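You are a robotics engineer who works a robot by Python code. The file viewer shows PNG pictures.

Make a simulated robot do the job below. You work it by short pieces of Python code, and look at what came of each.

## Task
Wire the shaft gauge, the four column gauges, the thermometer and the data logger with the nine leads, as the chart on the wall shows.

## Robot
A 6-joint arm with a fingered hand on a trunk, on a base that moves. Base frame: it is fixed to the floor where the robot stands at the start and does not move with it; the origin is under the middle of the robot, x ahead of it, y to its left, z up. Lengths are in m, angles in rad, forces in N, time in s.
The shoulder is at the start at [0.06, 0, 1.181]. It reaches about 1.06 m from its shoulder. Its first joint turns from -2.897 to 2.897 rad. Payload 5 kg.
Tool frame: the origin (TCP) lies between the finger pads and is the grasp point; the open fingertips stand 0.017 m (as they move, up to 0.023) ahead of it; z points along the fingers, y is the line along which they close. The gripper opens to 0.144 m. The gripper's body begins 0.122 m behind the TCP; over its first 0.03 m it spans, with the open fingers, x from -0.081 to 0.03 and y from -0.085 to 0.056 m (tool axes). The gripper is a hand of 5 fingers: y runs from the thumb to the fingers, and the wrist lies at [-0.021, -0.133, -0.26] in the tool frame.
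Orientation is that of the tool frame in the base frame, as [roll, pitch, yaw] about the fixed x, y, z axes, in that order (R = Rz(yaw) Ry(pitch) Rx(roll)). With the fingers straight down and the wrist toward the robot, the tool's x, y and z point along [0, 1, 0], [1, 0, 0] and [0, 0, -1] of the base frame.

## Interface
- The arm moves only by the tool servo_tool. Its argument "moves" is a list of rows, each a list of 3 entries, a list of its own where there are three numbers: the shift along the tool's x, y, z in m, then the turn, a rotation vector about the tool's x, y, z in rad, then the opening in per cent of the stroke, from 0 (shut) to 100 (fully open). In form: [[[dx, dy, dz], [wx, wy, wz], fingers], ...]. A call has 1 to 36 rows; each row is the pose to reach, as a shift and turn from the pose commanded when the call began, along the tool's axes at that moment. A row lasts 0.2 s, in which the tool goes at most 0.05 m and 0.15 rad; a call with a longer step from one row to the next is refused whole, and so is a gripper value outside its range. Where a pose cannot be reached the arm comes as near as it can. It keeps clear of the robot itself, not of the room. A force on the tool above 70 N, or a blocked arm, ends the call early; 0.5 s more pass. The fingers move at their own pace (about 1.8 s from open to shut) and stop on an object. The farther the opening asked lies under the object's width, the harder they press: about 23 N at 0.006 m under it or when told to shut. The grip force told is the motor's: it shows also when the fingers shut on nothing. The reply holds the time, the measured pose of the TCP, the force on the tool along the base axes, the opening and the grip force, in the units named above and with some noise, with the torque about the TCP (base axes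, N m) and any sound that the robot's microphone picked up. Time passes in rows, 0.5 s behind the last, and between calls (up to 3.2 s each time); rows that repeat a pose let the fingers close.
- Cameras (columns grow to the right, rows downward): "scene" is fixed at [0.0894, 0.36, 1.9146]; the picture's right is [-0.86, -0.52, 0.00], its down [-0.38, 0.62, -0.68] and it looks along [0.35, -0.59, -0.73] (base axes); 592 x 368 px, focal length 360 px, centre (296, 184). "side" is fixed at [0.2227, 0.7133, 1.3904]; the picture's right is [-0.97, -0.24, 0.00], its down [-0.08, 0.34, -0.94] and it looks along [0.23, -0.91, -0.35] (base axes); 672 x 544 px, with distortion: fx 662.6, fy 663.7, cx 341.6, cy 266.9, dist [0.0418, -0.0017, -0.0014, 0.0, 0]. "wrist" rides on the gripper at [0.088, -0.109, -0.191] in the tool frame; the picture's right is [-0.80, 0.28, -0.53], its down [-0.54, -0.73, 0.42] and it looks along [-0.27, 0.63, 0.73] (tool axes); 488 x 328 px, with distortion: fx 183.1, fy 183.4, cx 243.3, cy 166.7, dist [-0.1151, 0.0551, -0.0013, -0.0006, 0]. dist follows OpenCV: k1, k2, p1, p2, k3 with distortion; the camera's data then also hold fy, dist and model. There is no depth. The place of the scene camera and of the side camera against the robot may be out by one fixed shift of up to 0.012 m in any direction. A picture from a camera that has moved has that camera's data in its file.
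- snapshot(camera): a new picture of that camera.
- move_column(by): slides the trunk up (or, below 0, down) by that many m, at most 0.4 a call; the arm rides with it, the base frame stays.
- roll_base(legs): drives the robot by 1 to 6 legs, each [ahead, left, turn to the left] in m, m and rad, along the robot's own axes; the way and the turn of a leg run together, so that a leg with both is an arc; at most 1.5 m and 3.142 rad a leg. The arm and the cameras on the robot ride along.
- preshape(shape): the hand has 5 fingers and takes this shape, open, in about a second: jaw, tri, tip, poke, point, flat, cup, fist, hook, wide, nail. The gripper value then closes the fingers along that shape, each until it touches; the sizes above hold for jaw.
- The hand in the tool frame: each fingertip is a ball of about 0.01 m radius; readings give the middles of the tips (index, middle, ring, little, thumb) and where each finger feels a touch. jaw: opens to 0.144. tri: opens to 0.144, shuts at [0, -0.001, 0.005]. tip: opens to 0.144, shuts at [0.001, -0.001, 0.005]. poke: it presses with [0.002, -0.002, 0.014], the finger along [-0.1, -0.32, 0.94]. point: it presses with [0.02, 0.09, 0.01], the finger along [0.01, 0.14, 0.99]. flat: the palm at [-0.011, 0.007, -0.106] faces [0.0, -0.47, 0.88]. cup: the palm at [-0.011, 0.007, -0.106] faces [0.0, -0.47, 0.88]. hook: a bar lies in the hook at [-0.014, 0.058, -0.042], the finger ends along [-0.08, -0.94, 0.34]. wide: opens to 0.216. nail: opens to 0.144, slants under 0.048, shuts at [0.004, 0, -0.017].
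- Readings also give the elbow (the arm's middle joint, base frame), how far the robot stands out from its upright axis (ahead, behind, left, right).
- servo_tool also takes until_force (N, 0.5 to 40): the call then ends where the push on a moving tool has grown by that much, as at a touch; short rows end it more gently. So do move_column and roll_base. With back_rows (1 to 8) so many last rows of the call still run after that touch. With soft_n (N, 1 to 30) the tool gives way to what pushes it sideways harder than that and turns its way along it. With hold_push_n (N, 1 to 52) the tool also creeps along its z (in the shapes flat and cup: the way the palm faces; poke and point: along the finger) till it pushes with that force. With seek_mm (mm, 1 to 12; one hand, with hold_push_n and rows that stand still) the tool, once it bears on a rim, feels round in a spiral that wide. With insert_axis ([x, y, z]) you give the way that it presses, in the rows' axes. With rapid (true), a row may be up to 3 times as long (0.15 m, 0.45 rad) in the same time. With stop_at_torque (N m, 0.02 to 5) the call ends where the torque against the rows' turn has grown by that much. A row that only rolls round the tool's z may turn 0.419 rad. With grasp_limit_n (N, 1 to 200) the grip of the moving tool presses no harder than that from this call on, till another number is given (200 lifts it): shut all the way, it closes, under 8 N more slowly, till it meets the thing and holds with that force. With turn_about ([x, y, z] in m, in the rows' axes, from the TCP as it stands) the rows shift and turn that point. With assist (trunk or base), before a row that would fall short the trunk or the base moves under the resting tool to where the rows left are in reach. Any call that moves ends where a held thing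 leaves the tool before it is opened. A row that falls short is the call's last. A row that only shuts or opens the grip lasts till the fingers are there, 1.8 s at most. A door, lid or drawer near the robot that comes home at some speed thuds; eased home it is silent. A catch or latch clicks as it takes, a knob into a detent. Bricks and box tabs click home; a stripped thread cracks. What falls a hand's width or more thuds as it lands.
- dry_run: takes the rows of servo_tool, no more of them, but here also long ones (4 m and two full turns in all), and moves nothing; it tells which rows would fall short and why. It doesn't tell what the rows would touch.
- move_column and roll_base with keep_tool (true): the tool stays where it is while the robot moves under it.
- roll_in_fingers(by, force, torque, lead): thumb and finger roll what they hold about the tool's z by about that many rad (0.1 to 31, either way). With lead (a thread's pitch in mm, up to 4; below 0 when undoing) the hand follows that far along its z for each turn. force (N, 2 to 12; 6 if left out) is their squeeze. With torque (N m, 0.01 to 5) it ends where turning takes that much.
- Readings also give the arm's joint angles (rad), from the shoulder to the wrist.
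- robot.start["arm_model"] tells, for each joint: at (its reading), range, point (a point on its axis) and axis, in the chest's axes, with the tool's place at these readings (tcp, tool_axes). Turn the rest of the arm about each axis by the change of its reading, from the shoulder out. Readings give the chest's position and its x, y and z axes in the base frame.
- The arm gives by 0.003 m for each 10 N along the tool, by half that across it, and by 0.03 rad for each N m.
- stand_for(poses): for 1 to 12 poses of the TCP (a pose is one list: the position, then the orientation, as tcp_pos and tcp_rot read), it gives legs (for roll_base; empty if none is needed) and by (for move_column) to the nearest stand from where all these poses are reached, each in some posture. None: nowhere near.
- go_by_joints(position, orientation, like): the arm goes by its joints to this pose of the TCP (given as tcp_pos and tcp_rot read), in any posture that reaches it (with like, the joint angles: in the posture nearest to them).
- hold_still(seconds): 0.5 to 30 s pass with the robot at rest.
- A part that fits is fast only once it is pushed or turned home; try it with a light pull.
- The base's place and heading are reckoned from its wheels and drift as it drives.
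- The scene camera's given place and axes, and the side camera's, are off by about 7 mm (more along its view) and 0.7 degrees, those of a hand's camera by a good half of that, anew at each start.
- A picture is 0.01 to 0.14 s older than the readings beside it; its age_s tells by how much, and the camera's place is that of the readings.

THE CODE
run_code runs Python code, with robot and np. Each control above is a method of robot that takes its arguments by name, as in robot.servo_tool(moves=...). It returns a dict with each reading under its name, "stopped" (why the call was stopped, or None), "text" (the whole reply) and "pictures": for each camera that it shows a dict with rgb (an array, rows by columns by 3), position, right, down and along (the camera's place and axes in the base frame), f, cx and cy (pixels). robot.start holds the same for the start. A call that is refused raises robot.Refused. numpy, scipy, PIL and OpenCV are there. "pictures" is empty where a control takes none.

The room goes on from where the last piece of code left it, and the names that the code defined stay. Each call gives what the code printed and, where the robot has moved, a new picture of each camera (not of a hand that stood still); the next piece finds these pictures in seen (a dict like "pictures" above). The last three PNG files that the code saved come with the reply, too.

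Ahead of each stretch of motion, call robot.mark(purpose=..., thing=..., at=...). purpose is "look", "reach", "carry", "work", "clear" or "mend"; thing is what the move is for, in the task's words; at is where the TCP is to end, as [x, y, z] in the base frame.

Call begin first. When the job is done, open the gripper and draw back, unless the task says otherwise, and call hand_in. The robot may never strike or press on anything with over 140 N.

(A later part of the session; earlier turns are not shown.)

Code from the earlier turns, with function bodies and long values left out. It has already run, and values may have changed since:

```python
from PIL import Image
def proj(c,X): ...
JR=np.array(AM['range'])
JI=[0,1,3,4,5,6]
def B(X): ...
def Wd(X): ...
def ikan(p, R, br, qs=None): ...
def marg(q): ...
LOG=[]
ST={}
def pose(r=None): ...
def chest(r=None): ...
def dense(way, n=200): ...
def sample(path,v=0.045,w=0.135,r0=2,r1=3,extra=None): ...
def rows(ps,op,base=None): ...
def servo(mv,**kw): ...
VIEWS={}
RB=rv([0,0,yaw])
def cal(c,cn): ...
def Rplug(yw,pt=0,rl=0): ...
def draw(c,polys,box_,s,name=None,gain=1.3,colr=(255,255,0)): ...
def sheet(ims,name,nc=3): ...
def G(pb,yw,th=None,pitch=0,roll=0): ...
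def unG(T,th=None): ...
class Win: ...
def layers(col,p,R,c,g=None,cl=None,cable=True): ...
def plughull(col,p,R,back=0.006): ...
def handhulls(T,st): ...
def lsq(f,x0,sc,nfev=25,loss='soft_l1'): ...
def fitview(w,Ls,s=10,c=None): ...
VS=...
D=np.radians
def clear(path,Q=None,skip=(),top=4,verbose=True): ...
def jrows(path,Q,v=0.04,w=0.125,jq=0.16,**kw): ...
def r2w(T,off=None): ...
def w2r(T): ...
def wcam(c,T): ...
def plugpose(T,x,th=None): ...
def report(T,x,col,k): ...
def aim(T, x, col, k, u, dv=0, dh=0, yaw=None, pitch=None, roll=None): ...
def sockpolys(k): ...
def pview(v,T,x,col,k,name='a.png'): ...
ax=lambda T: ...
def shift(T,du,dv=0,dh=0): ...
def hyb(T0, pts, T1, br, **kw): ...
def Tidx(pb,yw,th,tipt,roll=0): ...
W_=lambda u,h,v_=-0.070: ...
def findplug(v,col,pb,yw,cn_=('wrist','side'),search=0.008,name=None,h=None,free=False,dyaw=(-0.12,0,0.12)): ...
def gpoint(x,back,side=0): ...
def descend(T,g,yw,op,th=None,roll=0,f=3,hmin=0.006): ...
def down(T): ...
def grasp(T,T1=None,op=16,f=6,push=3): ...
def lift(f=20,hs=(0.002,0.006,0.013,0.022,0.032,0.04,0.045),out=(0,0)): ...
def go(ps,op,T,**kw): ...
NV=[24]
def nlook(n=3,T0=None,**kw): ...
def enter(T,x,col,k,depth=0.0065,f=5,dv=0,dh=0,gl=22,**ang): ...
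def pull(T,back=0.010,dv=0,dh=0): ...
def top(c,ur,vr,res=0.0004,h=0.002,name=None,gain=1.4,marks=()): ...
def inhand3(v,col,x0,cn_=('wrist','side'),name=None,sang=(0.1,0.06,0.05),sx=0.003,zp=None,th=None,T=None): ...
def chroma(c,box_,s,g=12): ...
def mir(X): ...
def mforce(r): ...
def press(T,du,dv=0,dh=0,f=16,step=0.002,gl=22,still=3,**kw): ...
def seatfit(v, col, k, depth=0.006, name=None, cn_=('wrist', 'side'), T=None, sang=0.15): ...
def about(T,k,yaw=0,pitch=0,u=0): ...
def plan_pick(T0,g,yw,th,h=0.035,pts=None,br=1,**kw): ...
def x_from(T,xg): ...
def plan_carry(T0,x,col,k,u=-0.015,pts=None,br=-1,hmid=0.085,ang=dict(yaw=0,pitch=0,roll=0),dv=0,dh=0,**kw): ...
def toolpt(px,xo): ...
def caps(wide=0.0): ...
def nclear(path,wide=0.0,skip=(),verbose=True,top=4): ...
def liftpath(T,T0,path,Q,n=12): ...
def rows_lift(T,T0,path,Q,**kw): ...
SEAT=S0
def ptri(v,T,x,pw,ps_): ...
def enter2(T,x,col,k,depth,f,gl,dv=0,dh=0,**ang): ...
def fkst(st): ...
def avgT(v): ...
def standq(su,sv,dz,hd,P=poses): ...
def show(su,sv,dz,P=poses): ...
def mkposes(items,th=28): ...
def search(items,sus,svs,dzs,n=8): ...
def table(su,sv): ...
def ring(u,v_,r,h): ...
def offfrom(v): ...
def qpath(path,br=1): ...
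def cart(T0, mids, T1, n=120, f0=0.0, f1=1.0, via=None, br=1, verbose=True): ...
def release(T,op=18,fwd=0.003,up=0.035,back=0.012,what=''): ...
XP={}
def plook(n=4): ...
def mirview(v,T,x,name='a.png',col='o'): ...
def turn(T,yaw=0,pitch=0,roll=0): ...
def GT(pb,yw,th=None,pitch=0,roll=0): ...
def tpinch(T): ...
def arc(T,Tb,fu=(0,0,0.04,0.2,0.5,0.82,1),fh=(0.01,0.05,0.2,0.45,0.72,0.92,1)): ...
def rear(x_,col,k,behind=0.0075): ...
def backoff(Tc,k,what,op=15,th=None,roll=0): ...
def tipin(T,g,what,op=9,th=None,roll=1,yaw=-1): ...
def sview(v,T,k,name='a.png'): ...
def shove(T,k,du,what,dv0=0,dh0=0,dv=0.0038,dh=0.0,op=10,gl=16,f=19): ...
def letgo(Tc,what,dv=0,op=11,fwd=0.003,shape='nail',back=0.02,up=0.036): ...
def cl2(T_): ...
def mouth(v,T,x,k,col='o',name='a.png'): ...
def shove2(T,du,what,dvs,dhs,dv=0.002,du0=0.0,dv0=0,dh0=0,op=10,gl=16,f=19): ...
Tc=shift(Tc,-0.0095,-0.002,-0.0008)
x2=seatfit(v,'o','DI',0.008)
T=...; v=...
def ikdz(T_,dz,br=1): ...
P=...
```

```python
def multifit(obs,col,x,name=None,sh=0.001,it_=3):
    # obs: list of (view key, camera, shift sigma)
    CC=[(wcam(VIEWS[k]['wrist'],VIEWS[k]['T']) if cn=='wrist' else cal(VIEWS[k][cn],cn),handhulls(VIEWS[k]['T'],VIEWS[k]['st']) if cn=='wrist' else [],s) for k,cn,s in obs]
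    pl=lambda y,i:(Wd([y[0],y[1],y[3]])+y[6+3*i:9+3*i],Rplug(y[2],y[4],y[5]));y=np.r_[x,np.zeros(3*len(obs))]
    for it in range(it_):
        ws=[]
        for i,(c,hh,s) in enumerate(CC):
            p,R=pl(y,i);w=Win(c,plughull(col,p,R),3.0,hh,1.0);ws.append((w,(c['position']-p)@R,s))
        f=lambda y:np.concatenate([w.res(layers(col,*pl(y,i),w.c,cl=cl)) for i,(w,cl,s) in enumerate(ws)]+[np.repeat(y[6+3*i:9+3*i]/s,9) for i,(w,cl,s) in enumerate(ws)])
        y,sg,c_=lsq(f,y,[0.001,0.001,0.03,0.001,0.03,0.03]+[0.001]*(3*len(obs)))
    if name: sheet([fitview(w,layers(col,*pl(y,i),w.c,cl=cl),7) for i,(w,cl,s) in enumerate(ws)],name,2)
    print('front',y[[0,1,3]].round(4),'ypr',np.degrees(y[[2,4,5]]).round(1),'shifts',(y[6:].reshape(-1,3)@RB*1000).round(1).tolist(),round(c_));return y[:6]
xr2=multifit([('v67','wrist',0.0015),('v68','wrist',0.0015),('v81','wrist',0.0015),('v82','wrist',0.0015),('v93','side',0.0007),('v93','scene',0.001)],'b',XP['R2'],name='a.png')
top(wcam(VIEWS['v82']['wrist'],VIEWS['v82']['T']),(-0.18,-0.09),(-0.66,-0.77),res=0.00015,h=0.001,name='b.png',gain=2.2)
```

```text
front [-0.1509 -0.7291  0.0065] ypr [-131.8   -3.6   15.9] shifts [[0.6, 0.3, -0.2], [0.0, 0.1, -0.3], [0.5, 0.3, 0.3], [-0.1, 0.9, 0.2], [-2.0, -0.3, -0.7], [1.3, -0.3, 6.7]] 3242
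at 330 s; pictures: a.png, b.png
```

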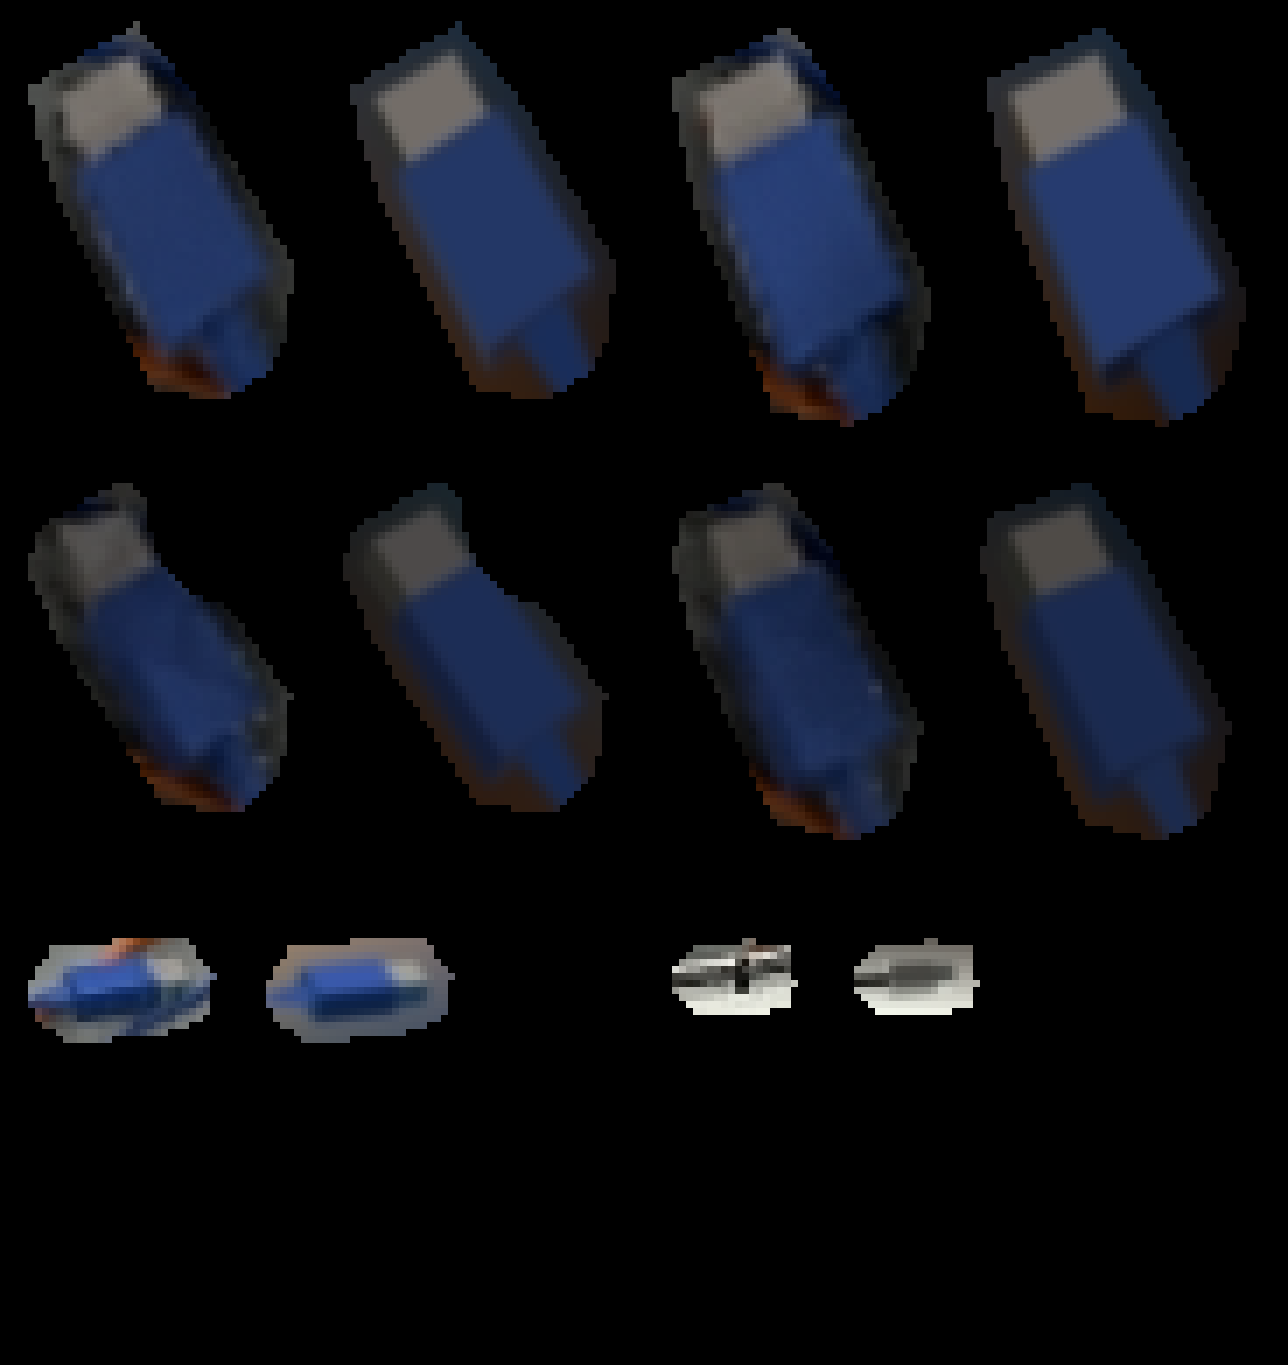

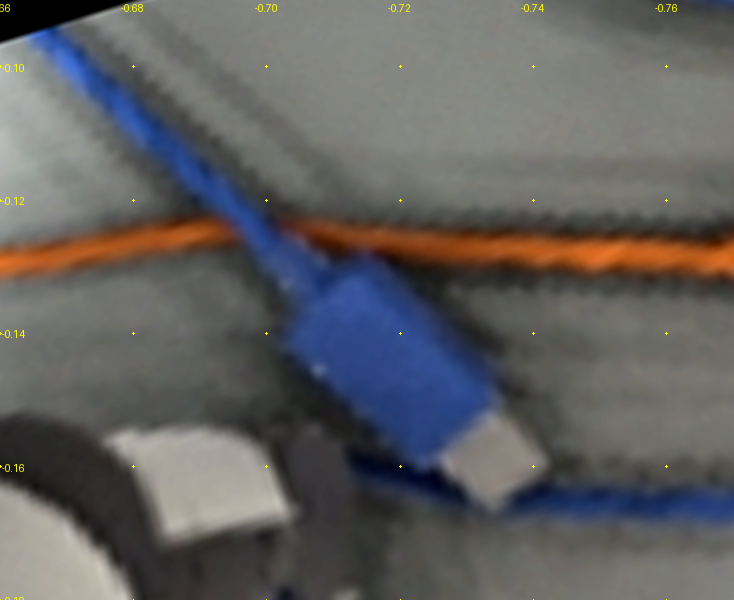

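```python
XP['R2']=xr2
g2=gpoint(xr2,0.022)
for nm,T_ in (('R2 r14',G([*g2,0.014],D(-134),None,D(-2),D(14))),('R2 r14 hi',G([*g2,0.036],D(-134),None,D(-2),D(14))),('R2 r14 th25',G([*g2,0.014],D(-134),D(25),D(-2),D(14))),('R2 r16',G([*g2,0.014],D(-133),None,D(-2),D(16))),
    ('R1 r6',G([*gpoint(XP['R1'],0.023),0.012],D(-110),None,0,D(6))),('R1 r6 hi',G([*gpoint(XP['R1'],0.023),0.033],D(-110),None,0,D(6))),('R1 r8 th22',G([*gpoint(XP['R1'],0.023),0.012],D(-110),D(22),0,D(8))),('R1 r8 th24',G([*gpoint(XP['R1'],0.023),0.012],D(-108),D(24),0,D(8)))):
    print(nm,[(dz,round(marg(ikdz(T_,dz)),2)) for dz in (0,0.04,0.08,0.12,0.16,0.2)],ikdz(T_,0.16).round(2),[(a,round(d_,3)) for a,(d_,i) in clear([T_],top=5,verbose=False)])
```

```text
R2 r14 [(0, 0.14), (0.04, -0.0), (0.08, -0.11), (0.12, -0.09), (0.16, -0.03), (0.2, 0.03)] [ 0.36  0.86  0.    1.19 -0.76  2.05 -3.03] [(('lit', 'table'), 0.007), (('ring', 'table'), 0.008), (('mid', 'table'), 0.01), (('ring2', 'table'), 0.019), (('pip', 'table'), 0.02)]
R2 r14 hi [(0, 0.13), (0.04, 0.07), (0.08, -0.05), (0.12, -0.13), (0.16, -0.06), (0.2, -0.0)] [ 0.36  0.83  0.    1.18 -0.79  2.1  -3.06] [(('lit', 'table'), 0.029), (('ring', 'table'), 0.03), (('mid', 'table'), 0.032), (('ring2', 'table'), 0.041), (('pip', 'table'), 0.042)]
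R2 r14 th25 [(0, 0.11), (0.04, -0.01), (0.08, -0.11), (0.12, -0.1), (0.16, -0.04), (0.2, 0.01)] [ 0.37  0.82  0.    1.23 -0.7   1.98 -3.04] [(('ring', 'table'), 0.011), (('lit', 'table'), 0.011), (('mid', 'table'), 0.012), (('pip', 'table'), 0.021), (('ring2', 'table'), 0.022)]
R2 r16 [(0, 0.07), (0.04, -0.06), (0.08, -0.12), (0.12, -0.05), (0.16, 0.01), (0.2, 0.07)] [ 0.35  0.83  0.    1.23 -0.74  1.98 -2.99] [(('lit', 'table'), 0.006), (('ring', 'table'), 0.007), (('mid', 'table'), 0.009), (('pip', 'table'), 0.018), (('ring2', 'table'), 0.019)]
R1 r6 [(0, -9), (0.04, -9), (0.08, 0.13), (0.12, 0.31), (0.16, 0.4), (0.2, 0.31)] [ 0.32  1.11  0.    0.79 -1.22  2.42  2.6 ] [(('tmcp', 'logger'), 0.001), (('lit', 'table'), 0.005), (('ring', 'table'), 0.01), (('mid', 'table'), 0.013), (('ring2', 'table'), 0.016)]
R1 r6 hi [(0, -9), (0.04, -9), (0.08, -0.02), (0.12, 0.23), (0.16, 0.38), (0.2, 0.36)] [ 0.32  1.09  0.    0.78 -1.27  2.48  2.54] [(('tmcp', 'logger'), 0.001), (('ip', 'logger'), 0.017), (('ip', 'thermo'), 0.02), (('tmcp', 'thermo'), 0.025), (('lit', 'table'), 0.026)]
R1 r8 th22 [(0, -9), (0.04, 0.14), (0.08, 0.35), (0.12, 0.43), (0.16, 0.34), (0.2, 0.27)] [ 0.35  1.03  0.    0.89 -1.03  2.25  2.66] [(('tmcp', 'logger'), 0.005), (('lit', 'table'), 0.013), (('ring', 'table'), 0.014), (('mid', 'table'), 0.015), (('ip', 'logger'), 0.018)]
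R1 r8 th24 [(0, -9), (0.04, 0.18), (0.08, 0.37), (0.12, 0.43), (0.16, 0.33), (0.2, 0.26)] [ 0.33  1.02  0.    0.91 -1.06  2.24  2.67] [(('tmcp', 'logger'), 0.004), (('lit', 'table'), 0.01), (('ring', 'table'), 0.012), (('mid', 'table'), 0.014), (('ip', 'logger'), 0.017)]
at 330 s; pictures: none, as the robot has not moved
```

```python
g2=gpoint(xr2,0.022);hz=0.0065+0.022*np.sin(D(3.6))
Rp=Rplug(xr2[2],xr2[4],xr2[5]);print(g2,hz)
def gpose(xp,back,z,yw,pitch,roll,side=0,th=None):
    Rp=Rplug(xp[2],xp[4],xp[5]);c=Wd([xp[0],xp[1],xp[3]])-Rp[:,0]*back+Rp[:,1]*side+Rp[:,2]*z
    return G(B(c),yw,th,pitch,roll)
Tg=gpose(xr2,0.022,0.006,D(-134),D(-2.5),D(15));print(unG(Tg),ikdz(Tg,0).round(2))
T1=shift(Tg,0,0,0.022)
for mids,f0,f1 in (([(-0.13,-0.52,0.095),(-0.165,-0.63,0.075)],0.05,0.97),([(-0.115,-0.52,0.095),(-0.145,-0.64,0.075)],0.12,1.0),([(-0.14,-0.5,0.095),(-0.18,-0.63,0.07)],0.05,1.0)):
    try:
        path,Q=cart(T,mids,T1,f0=f0,f1=f1);print(len(jrows(path,Q)),min(marg(q) for q in Q))
    except AssertionError: print('no ik')
```

```text
[-0.1362 -0.7127] 0.007881391429644894
(array([-0.1377, -0.7119,  0.0137]), array([-134. ,   -2.5,   15. ])) [ 0.36  0.7   0.    1.04 -1.08  2.53  2.91]
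clear [(('wrist', 'cols'), 0.001, 84), (('lit', 'table'), 0.029, 119), (('ring', 'table'), 0.03, 119), (('mid', 'table'), 0.031, 119), (('fore', 'cols'), 0.032, 84)]
plug clear mm [(('idx', 'DI'), 48.2, 0), (('thumb', 'DI'), 48.4, 0), (('thumb', 'CO'), 50.7, 0), (('idx', 'DO'), 52.7, 1)]
qmin [-0.33  0.14  1.   -1.34  1.57  1.99] qmax [ 0.36  0.7   1.72 -1.17  2.65  2.83]
23 0.17169386816537635
clear [(('wrist', 'cols'), -0.01, 86), (('fore', 'cols'), 0.02, 87), (('lit', 'table'), 0.029, 119), (('ring', 'table'), 0.03, 119), (('mid', 'table'), 0.031, 119)]
plug clear mm [(('idx', 'DI'), 48.2, 0), (('thumb', 'DI'), 48.4, 1), (('thumb', 'CO'), 50.7, 0), (('idx', 'DO'), 52.0, 5)]
qmin [-0.33  0.1   1.   -1.34  1.54  1.99] qmax [ 0.36  0.7   1.78 -1.18  2.66  2.81]
23 0.18731761234437183
clear [(('wrist', 'cols'), 0.014, 87), (('lit', 'table'), 0.029, 119), (('ring', 'table'), 0.03, 119), (('mid', 'table'), 0.031, 119), (('pip', 'table'), 0.041, 119)]
plug clear mm [(('idx', 'DI'), 48.2, 0), (('thumb', 'DI'), 48.4, 0), (('thumb', 'CO'), 50.7, 0), (('idx', 'DO'), 52.7, 0)]
qmin [-0.33  0.13  1.   -1.33  1.58  1.99] qmax [ 0.36  0.7   1.74 -1.16  2.65  2.81]
22 0.18706904063605378
at 330 s; pictures: none, as the robot has not moved
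```

```python
for mids,f0,f1 in (([(-0.14,-0.54,0.095),(-0.18,-0.675,0.07)],0.08,1.0),([(-0.13,-0.55,0.095),(-0.17,-0.69,0.07)],0.12,1.0),([(-0.145,-0.53,0.095),(-0.19,-0.665,0.07)],0.02,1.0)):
    try:
        path,Q=cart(T,mids,T1,f0=f0,f1=f1);print(len(jrows(path,Q)),min(marg(q) for q in Q))
    except AssertionError: print('no ik')
```

```text
clear [(('wrist', 'cols'), 0.022, 83), (('lit', 'table'), 0.029, 119), (('ring', 'table'), 0.03, 119), (('mid', 'table'), 0.031, 119), (('pip', 'table'), 0.041, 119)]
plug clear mm [(('idx', 'DI'), 48.2, 0), (('thumb', 'DI'), 48.4, 0), (('thumb', 'CO'), 50.7, 0), (('idx', 'DO'), 52.6, 2)]
qmin [-0.33  0.11  1.   -1.33  1.56  1.99] qmax [ 0.36  0.7   1.76 -1.17  2.65  2.81]
23 0.18731611379394497
clear [(('wrist', 'cols'), 0.016, 83), (('lit', 'table'), 0.029, 119), (('ring', 'table'), 0.03, 119), (('mid', 'table'), 0.031, 119), (('pip', 'table'), 0.041, 119)]
plug clear mm [(('idx', 'DI'), 48.2, 0), (('thumb', 'DI'), 48.4, 1), (('thumb', 'CO'), 50.7, 0), (('idx', 'DO'), 51.9, 5)]
qmin [-0.33  0.09  1.   -1.33  1.53  1.99] qmax [ 0.36  0.7   1.79 -1.18  2.65  2.81]
23 0.18731688059327212
clear [(('wrist', 'cols'), 0.028, 83), (('lit', 'table'), 0.029, 119), (('ring', 'table'), 0.03, 119), (('mid', 'table'), 0.031, 119), (('pip', 'table'), 0.041, 119)]
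plug clear mm [(('idx', 'DI'), 48.2, 0), (('thumb', 'DI'), 48.4, 0), (('thumb', 'CO'), 50.7, 0), (('idx', 'DO'), 52.7, 0)]
qmin [-0.33  0.16  1.   -1.34  1.58  1.99] qmax [ 0.36  0.7   1.7  -1.15  2.65  2.82]
22 0.18594865637886926
at 330 s; pictures: none, as the robot has not moved
```

```python
ps=jrows(path,Q)
robot.mark(purpose='reach',thing='free blue plug of the C OUT lead',at=[float(x) for x in w2r(Tg)[0]])
r=go(ps,16,T)
v,T=plook(4);print(unG(T))
xg=findplug(v,'b',xr2[:2],xr2[2],cn_=('wrist',),name='b.png',free=True,h=0.0065,search=0.004);print(x_from(T,xg))
xg=multifit([('v%d'%NV[0],'wrist',0.0002),('v81','wrist',0.0015),('v82','wrist',0.0015),('v68','wrist',0.0015),('v93','side',0.0015)],'b',xr2,name='a.png');print(x_from(T,xg))
```

```text
t 335.5 stop None B [-0.1426 -0.7244  0.0169] F(b) [0.626  0.5081 0.7   ] T [-0.0032  0.0197 -0.05  ] op 0.0219 ff 0.0 q [ 0.353  0.702  0.997 -1.18   2.649  2.813]
   > joints allow a turn about the tool's z of: [0.0, -0.175]
(array([-0.137 , -0.714 ,  0.0343]), array([-133.8763,   -2.7265,   14.6651]))
plug front [-0.1516 -0.7294  0.0007] yaw,pitch,roll [-132.2   -1.    21.8] cost 682 n [625]
[ 0.0228 -0.0081 -0.0316  0.0368  0.0223  0.1234]
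front [-0.1507 -0.7295  0.0052] ypr [-132.    -2.9   17.4] shifts [[0.0, -0.0, -0.0], [-0.1, 0.5, 0.3], [-0.6, 1.1, 0.6], [-0.3, -0.0, -0.2], [-2.1, -0.6, 0.6]] 2785
[ 0.022  -0.0063 -0.0274  0.0302 -0.011   0.0463]
at 336 s; pictures: scene, wrist, side, b.png, a.png
```

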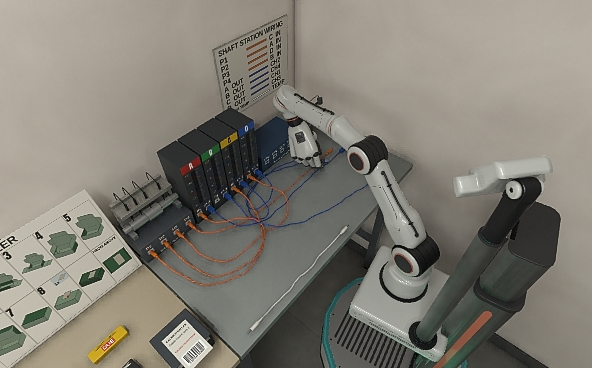

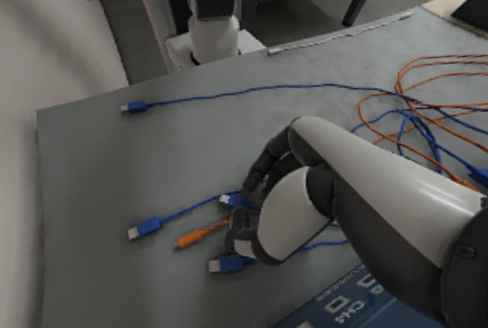

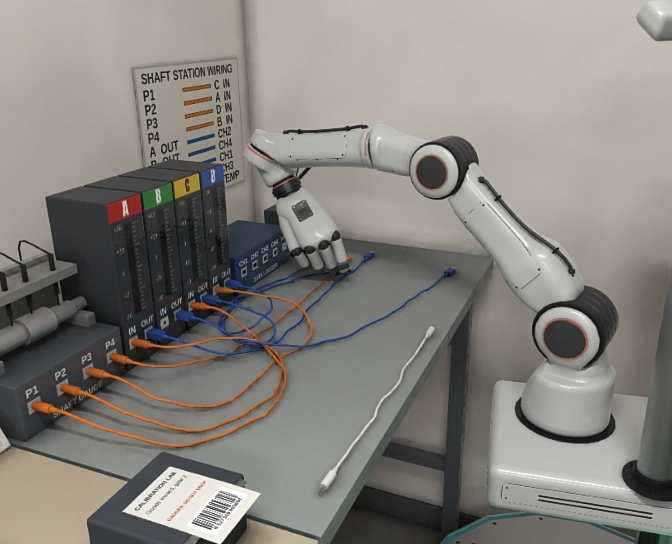

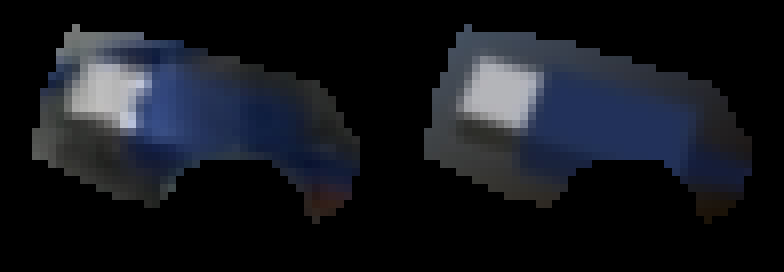

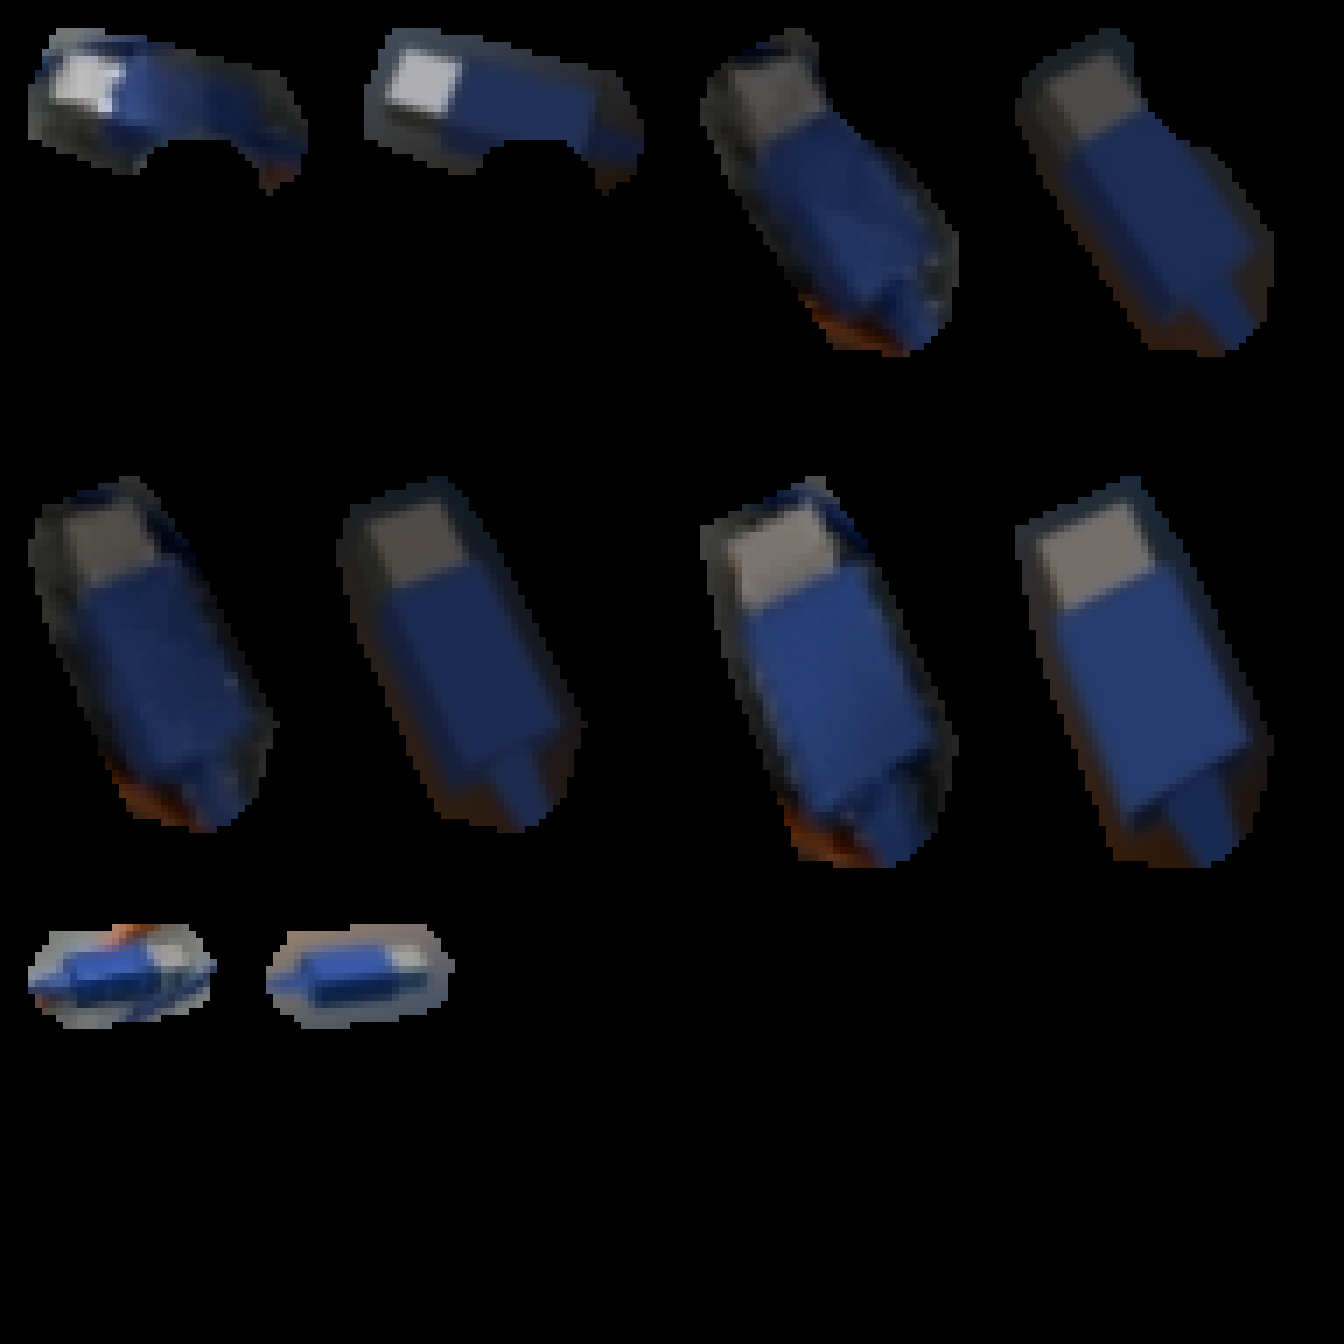

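```python
xg[3]=0.0058;xg[5]=D(16.5)
Tg=gpose(xg,0.0225,0.006,D(-134),D(-2.5),D(15.5));ub,e=unG(Tg);print(ub,e,ikdz(shift(Tg,0,0,-0.003),0).round(2))
ps=sample(dense([T,shift(Tg,0,0,0.027-ub[2])]),v=0.005,w=0.05,r0=0,r1=0)+[shift(Tg,0,0,h-ub[2]) for h in (0.023,0.020,0.0175,0.015,0.0125,0.010)]
r=servo(rows(ps,16,T),until_force=3)
v,T=plook(4);print(unG(T),r['fingertips'][0],r['fingertips'][4])
xg2=multifit([('v%d'%NV[0],'wrist',0.0002),('v%d'%(NV[0]-1),'wrist',0.0005),('v82','wrist',0.0015),('v68','wrist',0.0015)],'b',xg,name='a.png');print(x_from(T,xg2))
Image.fromarray(np.clip(v['wrist']['rgb'][150:270,170:300]*2.0,0,255).astype(np.uint8)).resize((1040,960),Image.BICUBIC).save('b.png')
```

```text
[-0.1371 -0.7119  0.0127] [-134.    -2.5   15.5] [ 0.35  0.7   0.    1.06 -1.06  2.49  2.95]
t 337.4 stop stopped in row 7: the force on the tool changed by as much as was asked; the commanded pose now lies on the row's line, as far along as the tool got B [-0.1418 -0.721   0.0005] F(b) [-0.3963 -0.673   2.6   ] T [0.0922 0.0557 0.04  ] op 0.0219 ff 0.0 q [ 0.346  0.696  1.044 -1.087  2.531  2.923]
   > joints allow a turn about the tool's z of: [0.0, -0.349]
   > stopped in row 7: the force on the tool changed by as much as was asked; the commanded pose now lies on the row's line, as far along as the tool got
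(array([-0.1373, -0.711 ,  0.018 ]), array([-133.8894,   -2.5653,   15.5619])) [0.0042, 0.022, -0.0162] [0.0024, -0.0231, -0.0179]
front [-0.1522 -0.7291  0.002 ] ypr [-132.1   -2.3   20.7] shifts [[-0.1, 0.1, -0.0], [0.8, -0.3, -0.2], [0.4, 0.2, 1.6], [1.0, -1.5, 0.7]] 2381
[ 0.0241 -0.0023 -0.0149  0.0317 -0.0038  0.0879]
at 337 s; pictures: scene, wrist, side, a.png, b.png
```

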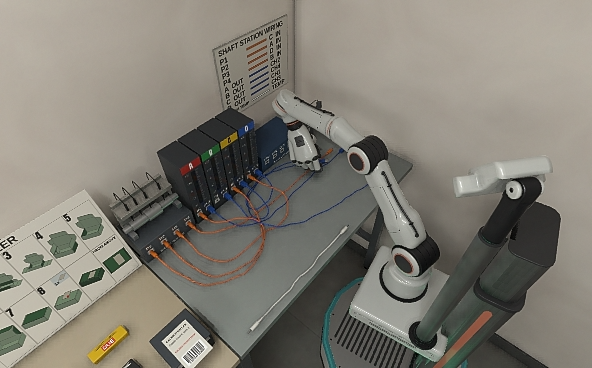

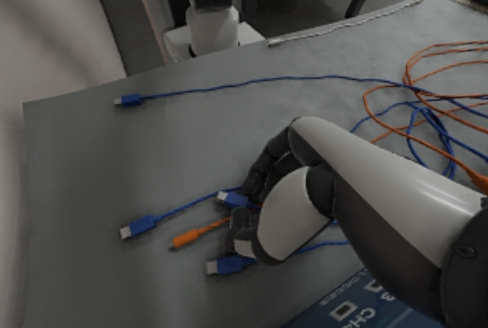

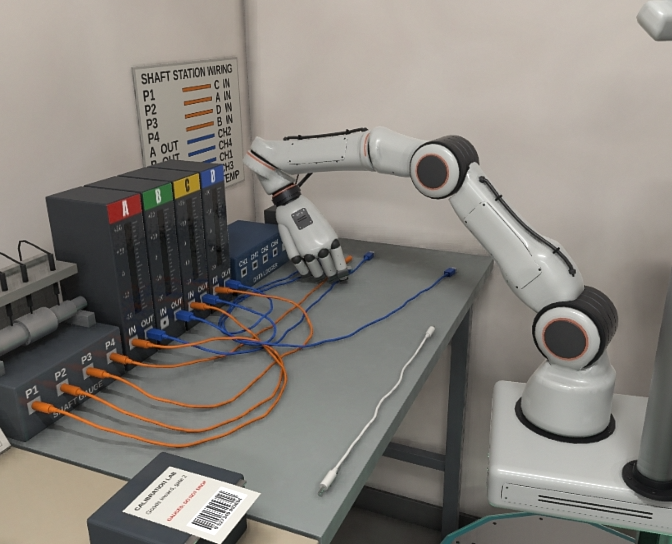

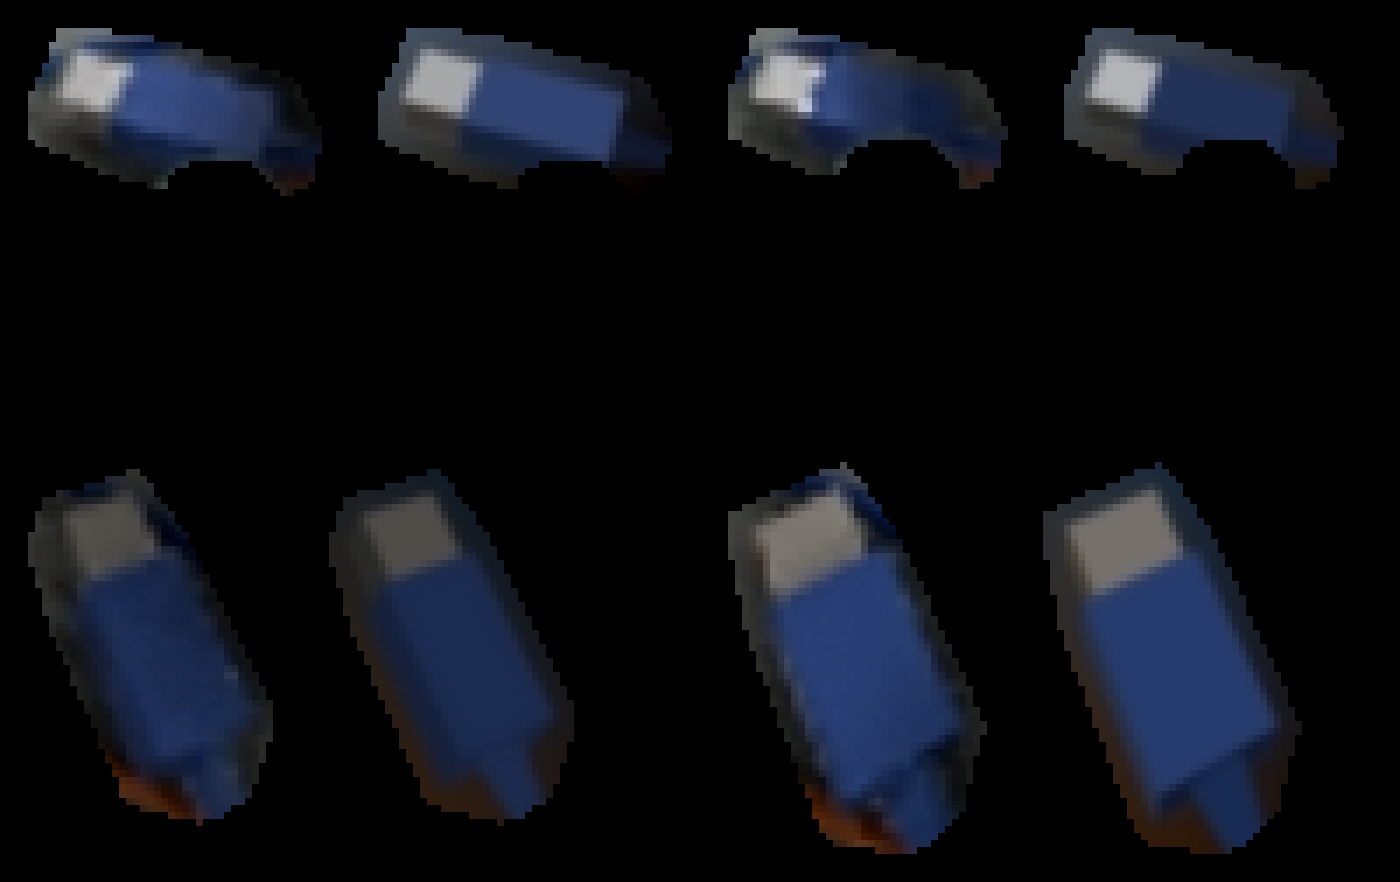

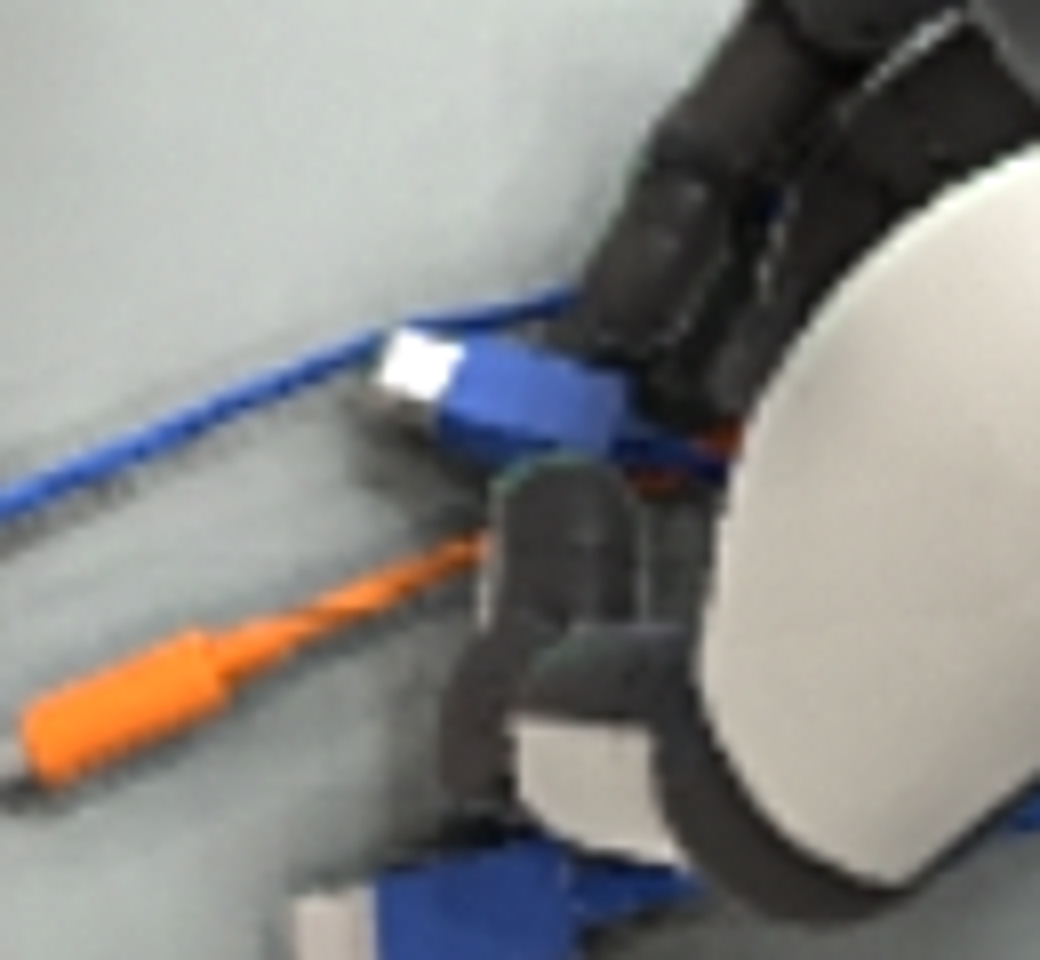

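```python
xm=(xg+xg2)/2;xm[3]=0.0055;xm[5]=D(17)
# take the plug's place as seen now, on the same ray, at the height that the table gives
xs=findplug(v,'b',xm[:2],xm[2],cn_=('wrist',),search=0,h=0.0055) if False else None
def fixh(v,col,x):
    c=wcam(v['wrist'],v['T']);hh=handhulls(v['T'],v['st']);pl=lambda y:(Wd([y[0],y[1],x[3]]),Rplug(y[2],x[4],x[5]));y=x[:3].copy()
    for it in range(2):
        p,R=pl(y);w=Win(c,plughull(col,p,R),3.0,hh,1.0);cl=(c['position']-p)@R
        y,sg,c_=lsq(lambda y:w.res(layers(col,*pl(y),w.c,cl=cl)),y,[0.001,0.001,0.03])
    return np.r_[y,x[3:]]
xm=fixh(v,'b',xm);print(xm,x_from(T,xm))
Tg=gpose(xm,0.0225,0.0075,D(-134),D(-2.5),D(11.5),side=0.0005);ub,e=unG(Tg);Tg=shift(Tg,0,0,0.015-ub[2]);print(unG(Tg),ikdz(shift(Tg,0,0,-0.003),0).round(2))
Tm=dense([T,Tg],3)[1]
r=servo(rows([Tm,Tg,Tg,Tg,Tg],[16,16,0,0,0],T),grasp_limit_n=6,hold_push_n=3,insert_axis=down(T));print(r['fingertips'][0],r['fingertips'][4])
v,T=plook(4);print(unG(T))
x0=x_from(T,xm);x=inhand3(v,'b',x0,cn_=('wrist',),name='a.png',sang=(0.1,0.1,0.15))
Image.fromarray(np.clip(v['wrist']['rgb'][150:270,170:300]*2.0,0,255).astype(np.uint8)).resize((1040,960),Image.BICUBIC).save('b.png')
```

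```text
[-0.1517 -0.729  -2.3185  0.0055 -0.0452  0.2967] [ 0.0235 -0.0011 -0.0116  0.0175 -0.0053  0.0243]
(array([-0.1379, -0.7116,  0.015 ]), array([-134. ,   -2.5,   11.5])) [ 0.37  0.75  0.    0.99 -1.19  2.68  2.77]
t 339.9 stop None B [-0.1442 -0.7211 -0.0011] F(b) [ 1.3137 -0.5952  2.2   ] T [0.056  0.0295 0.    ] op 0.0114 ff 5.9 q [ 0.361  0.745  0.983 -1.192  2.688  2.772]
   > mean force: [0.35, -0.55, 2.74]
   > touch: [[0.0004, 0.0076, -0.0123], -, -, -, [-0.0001, -0.009, -0.0124]]
   > joints allow a turn about the tool's z of: [0.0, 0.0]
[0.0043, 0.0141, -0.0159] [0.0031, -0.0178, -0.0187]
(array([-0.1384, -0.7121,  0.0162]), array([-134.2904,   -2.5177,   11.729 ]))
in hand mm [ 22.2   1.4 -10.7] [ 2.7 -1.5  7.6] at pinch y,z [  0.4 -10.1] prior [ 0.1 -9.8] shift [0. 0. 0.] cost 885
at 340 s; pictures: scene, wrist, side, a.png, b.png
```

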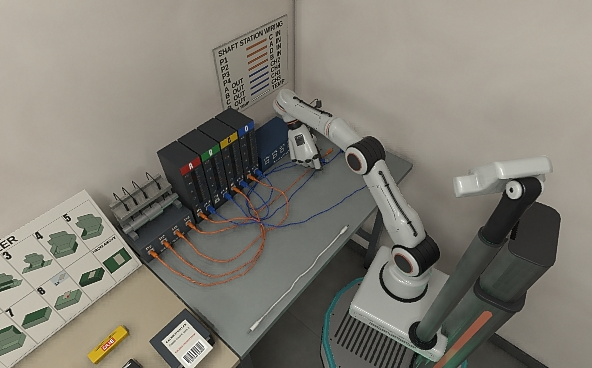

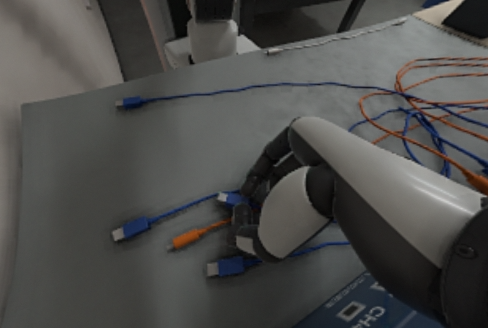

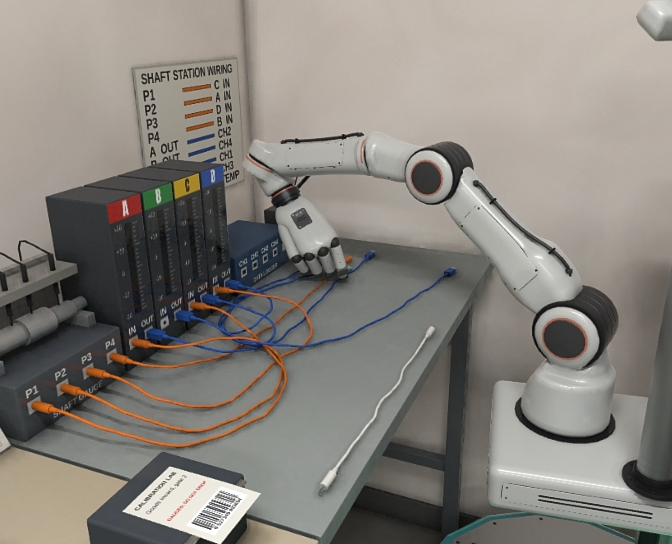

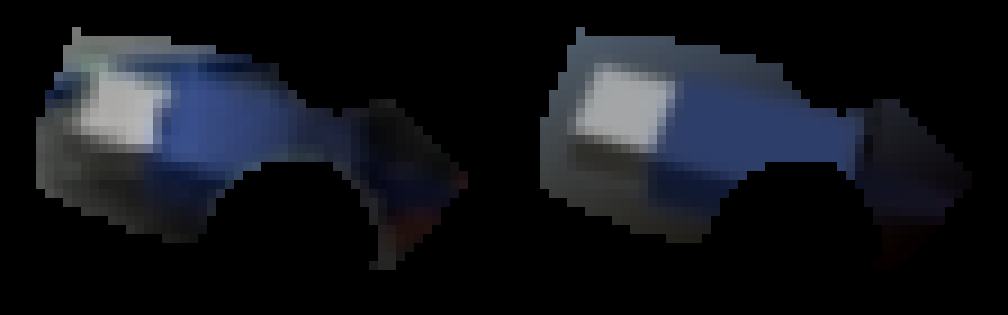

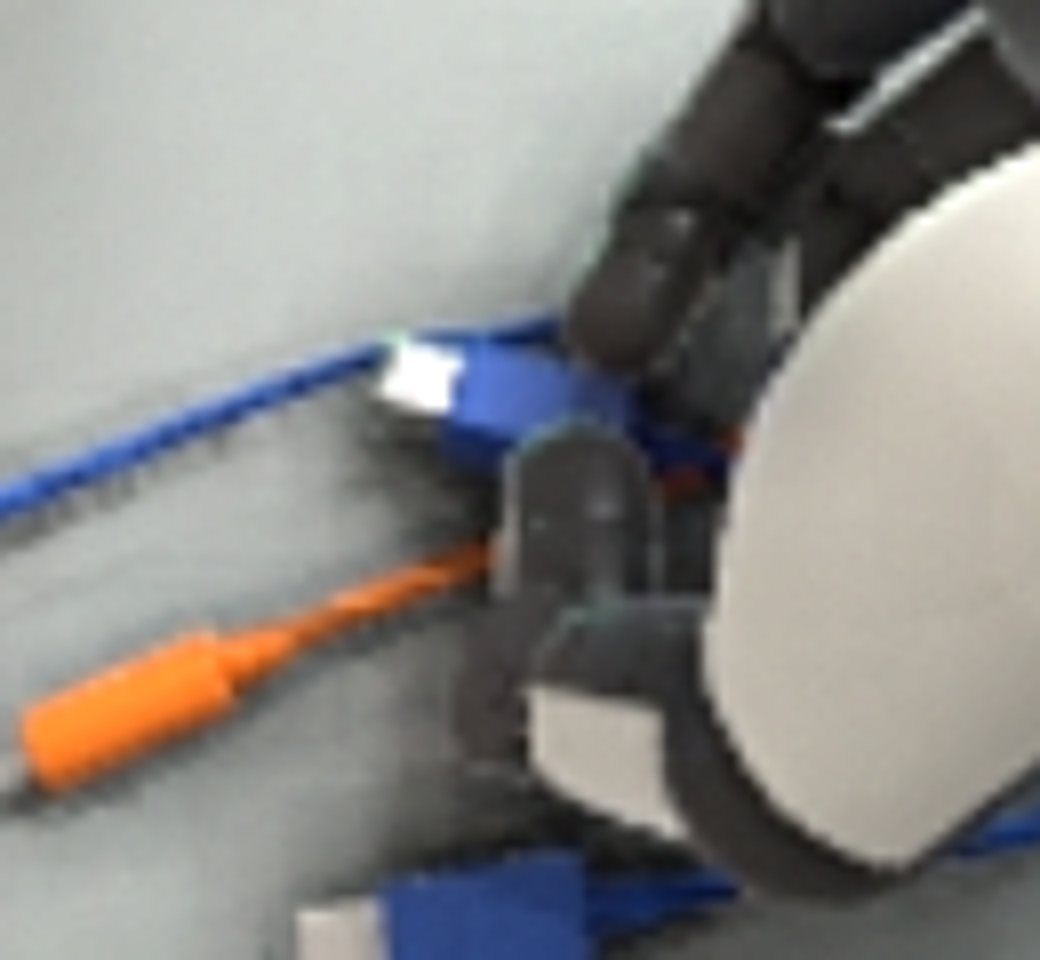

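```python
for d in LOG:
    if d.get('shape')=='nail' and 0.0085<d['opening']<0.0135 and d['finger_force']>3:
        u_,e_=unG(r2w(pose(d)));t_=[l for l in d['text'].split('\n') if l.startswith('touch')]
        print(d['time'],d['finger_force'],d['opening'],round(d['fingertips'][0][1]-d['fingertips'][4][1],4),u_.round(3),t_)
```

```text
27.9 6.2 0.0122 0.0334 [-0.111 -0.039  0.01 ] ['touch: [[0.0023, 0.0092, -0.015], -, -, -, [0.0026, -0.0113, -0.0154]]']
29.9 7.0 0.0102 0.0325 [-0.111 -0.04   0.054] ['touch: [[0.0038, 0.0079, -0.0156], -, -, -, [0.0043, -0.0079, -0.0174]]']
34.7 6.5 0.0107 0.0321 [-0.059 -0.395  0.051] ['touch: [[0.0044, 0.0074, -0.0158], -, -, -, [0.0042, -0.0081, -0.0174]]']
36.0 8.9 0.0106 0.0321 [-0.038 -0.393  0.048] ['touch: [[0.004, 0.0079, -0.0163], -, -, -, [0.0038, -0.0089, -0.0166]]']
38.4 20.1 0.011 0.0317 [-0.023 -0.393  0.05 ] ['touch: [[0.0024, 0.0078, -0.0134], -, -, -, [0.002, -0.0083, -0.014]]']
40.4 20.4 0.0115 0.0307 [-0.02  -0.393  0.05 ] ['touch: [[0.0034, 0.0078, -0.0132], -, -, -, [0.0035, -0.0087, -0.0139]]']
41.6 19.8 0.0107 0.0317 [-0.021 -0.391  0.048] ['touch: [[0.0012, 0.0081, -0.013], -, -, -, [0.0014, -0.0078, -0.014]]']
43.2 19.4 0.0112 0.0315 [-0.02  -0.391  0.05 ] ['touch: [[0.0024, 0.0075, -0.0123], -, -, -, [0.002, -0.008, -0.0139]]']
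44.3 20.3 0.0115 0.0315 [-0.016 -0.391  0.05 ] ['touch: [[0.0008, 0.0083, -0.0135], -, -, -, [0.0029, -0.0076, -0.0137]]']
45.4 20.2 0.0101 0.0327 [-0.02  -0.391  0.051] ['touch: [[0.0037, 0.0072, -0.0143], -, -, -, [0.0042, -0.0091, -0.0154]]']
60.4 5.7 0.0128 0.0345 [-0.083 -0.065  0.011] ['touch: [[0.0007, 0.0111, -0.0129], -, -, -, [0.0009, -0.0136, -0.0132]]']
62.2 9.3 0.0105 0.0322 [-0.1   -0.064  0.053] ['touch: [[0.0037, 0.0063, -0.0166], -, -, -, [0.0043, -0.0086, -0.018]]']
67.4 8.9 0.0101 0.0312 [-0.043 -0.474  0.047] ['touch: [[0.0051, 0.0069, -0.016], -, -, -, [0.0046, -0.009, -0.0172]]']
69.2 14.0 0.011 0.0326 [-0.029 -0.474  0.049] ['touch: [[0.0032, 0.0064, -0.014], -, -, -, [0.0027, -0.0089, -0.0162]]']
70.8 21.9 0.0102 0.0311 [-0.027 -0.473  0.049] ['touch: [[0.0007, 0.007, -0.0118], -, -, -, [0.0022, -0.0097, -0.0148]]']
72.2 22.6 0.0109 0.0324 [-0.019 -0.472  0.048] ['touch: [[0.0012, 0.0083, -0.0111], -, -, -, [-0.0001, -0.0081, -0.0154]]']
73.6 21.8 0.0109 0.0324 [-0.016 -0.473  0.05 ] ['touch: [[0.0007, 0.0073, -0.0122], -, -, -, [0.0, -0.009, -0.0136]]']
74.7 21.9 0.0096 0.0325 [-0.018 -0.472  0.048] ['touch: [[0.0036, 0.0074, -0.0125], -, -, -, [0.003, -0.0085, -0.0153]]']
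116.1 6.4 0.0119 0.0332 [-0.143 -0.122  0.01 ] ['touch: [[0.0039, 0.0072, -0.0145], -, -, -, [0.0014, -0.0111, -0.015]]']
117.8 9.0 0.0115 0.0324 [-0.142 -0.123  0.054] ['touch: [[0.0043, 0.0067, -0.0164], -, -, -, [0.0033, -0.0089, -0.0179]]']
121.8 8.6 0.0101 0.0324 [-0.046 -0.233  0.049] ['touch: [[0.0036, 0.0071, -0.0157], -, -, -, [0.0039, -0.0096, -0.0162]]']
124.0 19.9 0.0101 0.0318 [-0.028 -0.233  0.049] ['touch: [[0.0036, 0.0083, -0.0136], -, -, -, [0.0036, -0.0074, -0.015]]']
125.8 19.9 0.0104 0.0315 [-0.021 -0.232  0.048] ['touch: [[0.0029, 0.0078, -0.0132], -, -, -, [0.0011, -0.0076, -0.0152]]']
126.8 19.9 0.0091 0.0313 [-0.023 -0.229  0.05 ] ['touch: [[0.0042, 0.0067, -0.0145], -, -, -, [0.0044, -0.0091, -0.0153]]']
215.1 6.5 0.0117 0.0334 [-0.363 -0.158  0.01 ] ['touch: [[0.0013, 0.0097, -0.0142], -, -, -, [0.0004, -0.0122, -0.0157]]']
217.0 8.9 0.0102 0.032 [-0.364 -0.158  0.054] ['touch: [[0.0036, 0.008, -0.0159], -, -, -, [0.0025, -0.008, -0.0181]]']
221.4 8.6 0.0097 0.0337 [-0.048 -0.32   0.051] ['touch: [[0.0036, 0.0079, -0.0165], -, -, -, [0.0037, -0.0088, -0.0166]]']
223.4 15.9 0.0097 0.031 [-0.032 -0.319  0.051] ['touch: [[0.0027, 0.0065, -0.0127], -, -, -, [0.0031, -0.0084, -0.0172]]']
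224.9 20.1 0.0107 0.032 [-0.021 -0.318  0.051] ['touch: [[0.0004, 0.0079, -0.011], -, -, -, [-0.0001, -0.0075, -0.0148]]']
226.2 23.3 0.0102 0.032 [-0.017 -0.318  0.051] ['touch: [[0.0001, 0.0079, -0.0113], -, -, -, [-0.002, -0.008, -0.0141]]']
227.5 22.8 0.0089 0.0313 [-0.021 -0.319  0.05 ] ['touch: [[0.0063, 0.0073, -0.0149], -, -, -, [0.0024, -0.0073, -0.0145]]']
339.9 5.9 0.0114 0.0319 [-0.139 -0.71   0.016] ['touch: [[0.0004, 0.0076, -0.0123], -, -, -, [-0.0001, -0.009, -0.0124]]']
at 340 s; pictures: none, as the robot has not moved
```

```python
robot.mark(purpose='carry',thing='blue plug of the C OUT lead to CH1',at=[float(x_) for x_ in w2r(G([-0.024,VS['CH1'],0.05],0.))[0]])
r=lift(10,hs=(0.002,0.005,0.009,0.013,0.015))
v,T=plook(4);print(unG(T))
x1=inhand3(v,'b',x+[0,0,0.003,0,0,0],cn_=('wrist',),name='a.png',sang=(0.1,0.1,0.15))
c2=cal(v['side'],'side');uv=proj(c2,T[0])[0]
sheet([Image.fromarray(np.clip(v['wrist']['rgb'][150:270,170:300]*2.0,0,255).astype(np.uint8)).resize((780,720),Image.BICUBIC),draw(c2,[],(uv[0]-45,uv[1]-45,uv[0]+45,uv[1]+35),8,gain=1.5)],'b.png',2)
```

```text
t 341.9 stop None B [-0.1438 -0.7192  0.0136] F(b) [-1.2004 -0.0956  0.7   ] T [-0.0197 -0.0032  0.    ] op 0.0108 ff 10.0 q [ 0.358  0.74   0.958 -1.276  2.782  2.688]
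   > touch: [[0.0004, 0.0064, -0.0096], -, -, -, [-0.0004, -0.0092, -0.0104]]
   > joints allow a turn about the tool's z of: [0.175, 0.0]
[0.004, 0.0145, -0.0162] [0.0027, -0.0172, -0.0185]
(array([-0.1378, -0.7104,  0.0304]), array([-134.2865,   -2.5713,   11.747 ]))
in hand mm [22.   1.6 -8.2] [ 3.3 -2.2  6.4] at pinch y,z [ 0.4 -7.4] prior [-0.5 -7.1] shift [0. 0. 0.] cost 768
at 342 s; pictures: scene, wrist, side, a.png, b.png
```

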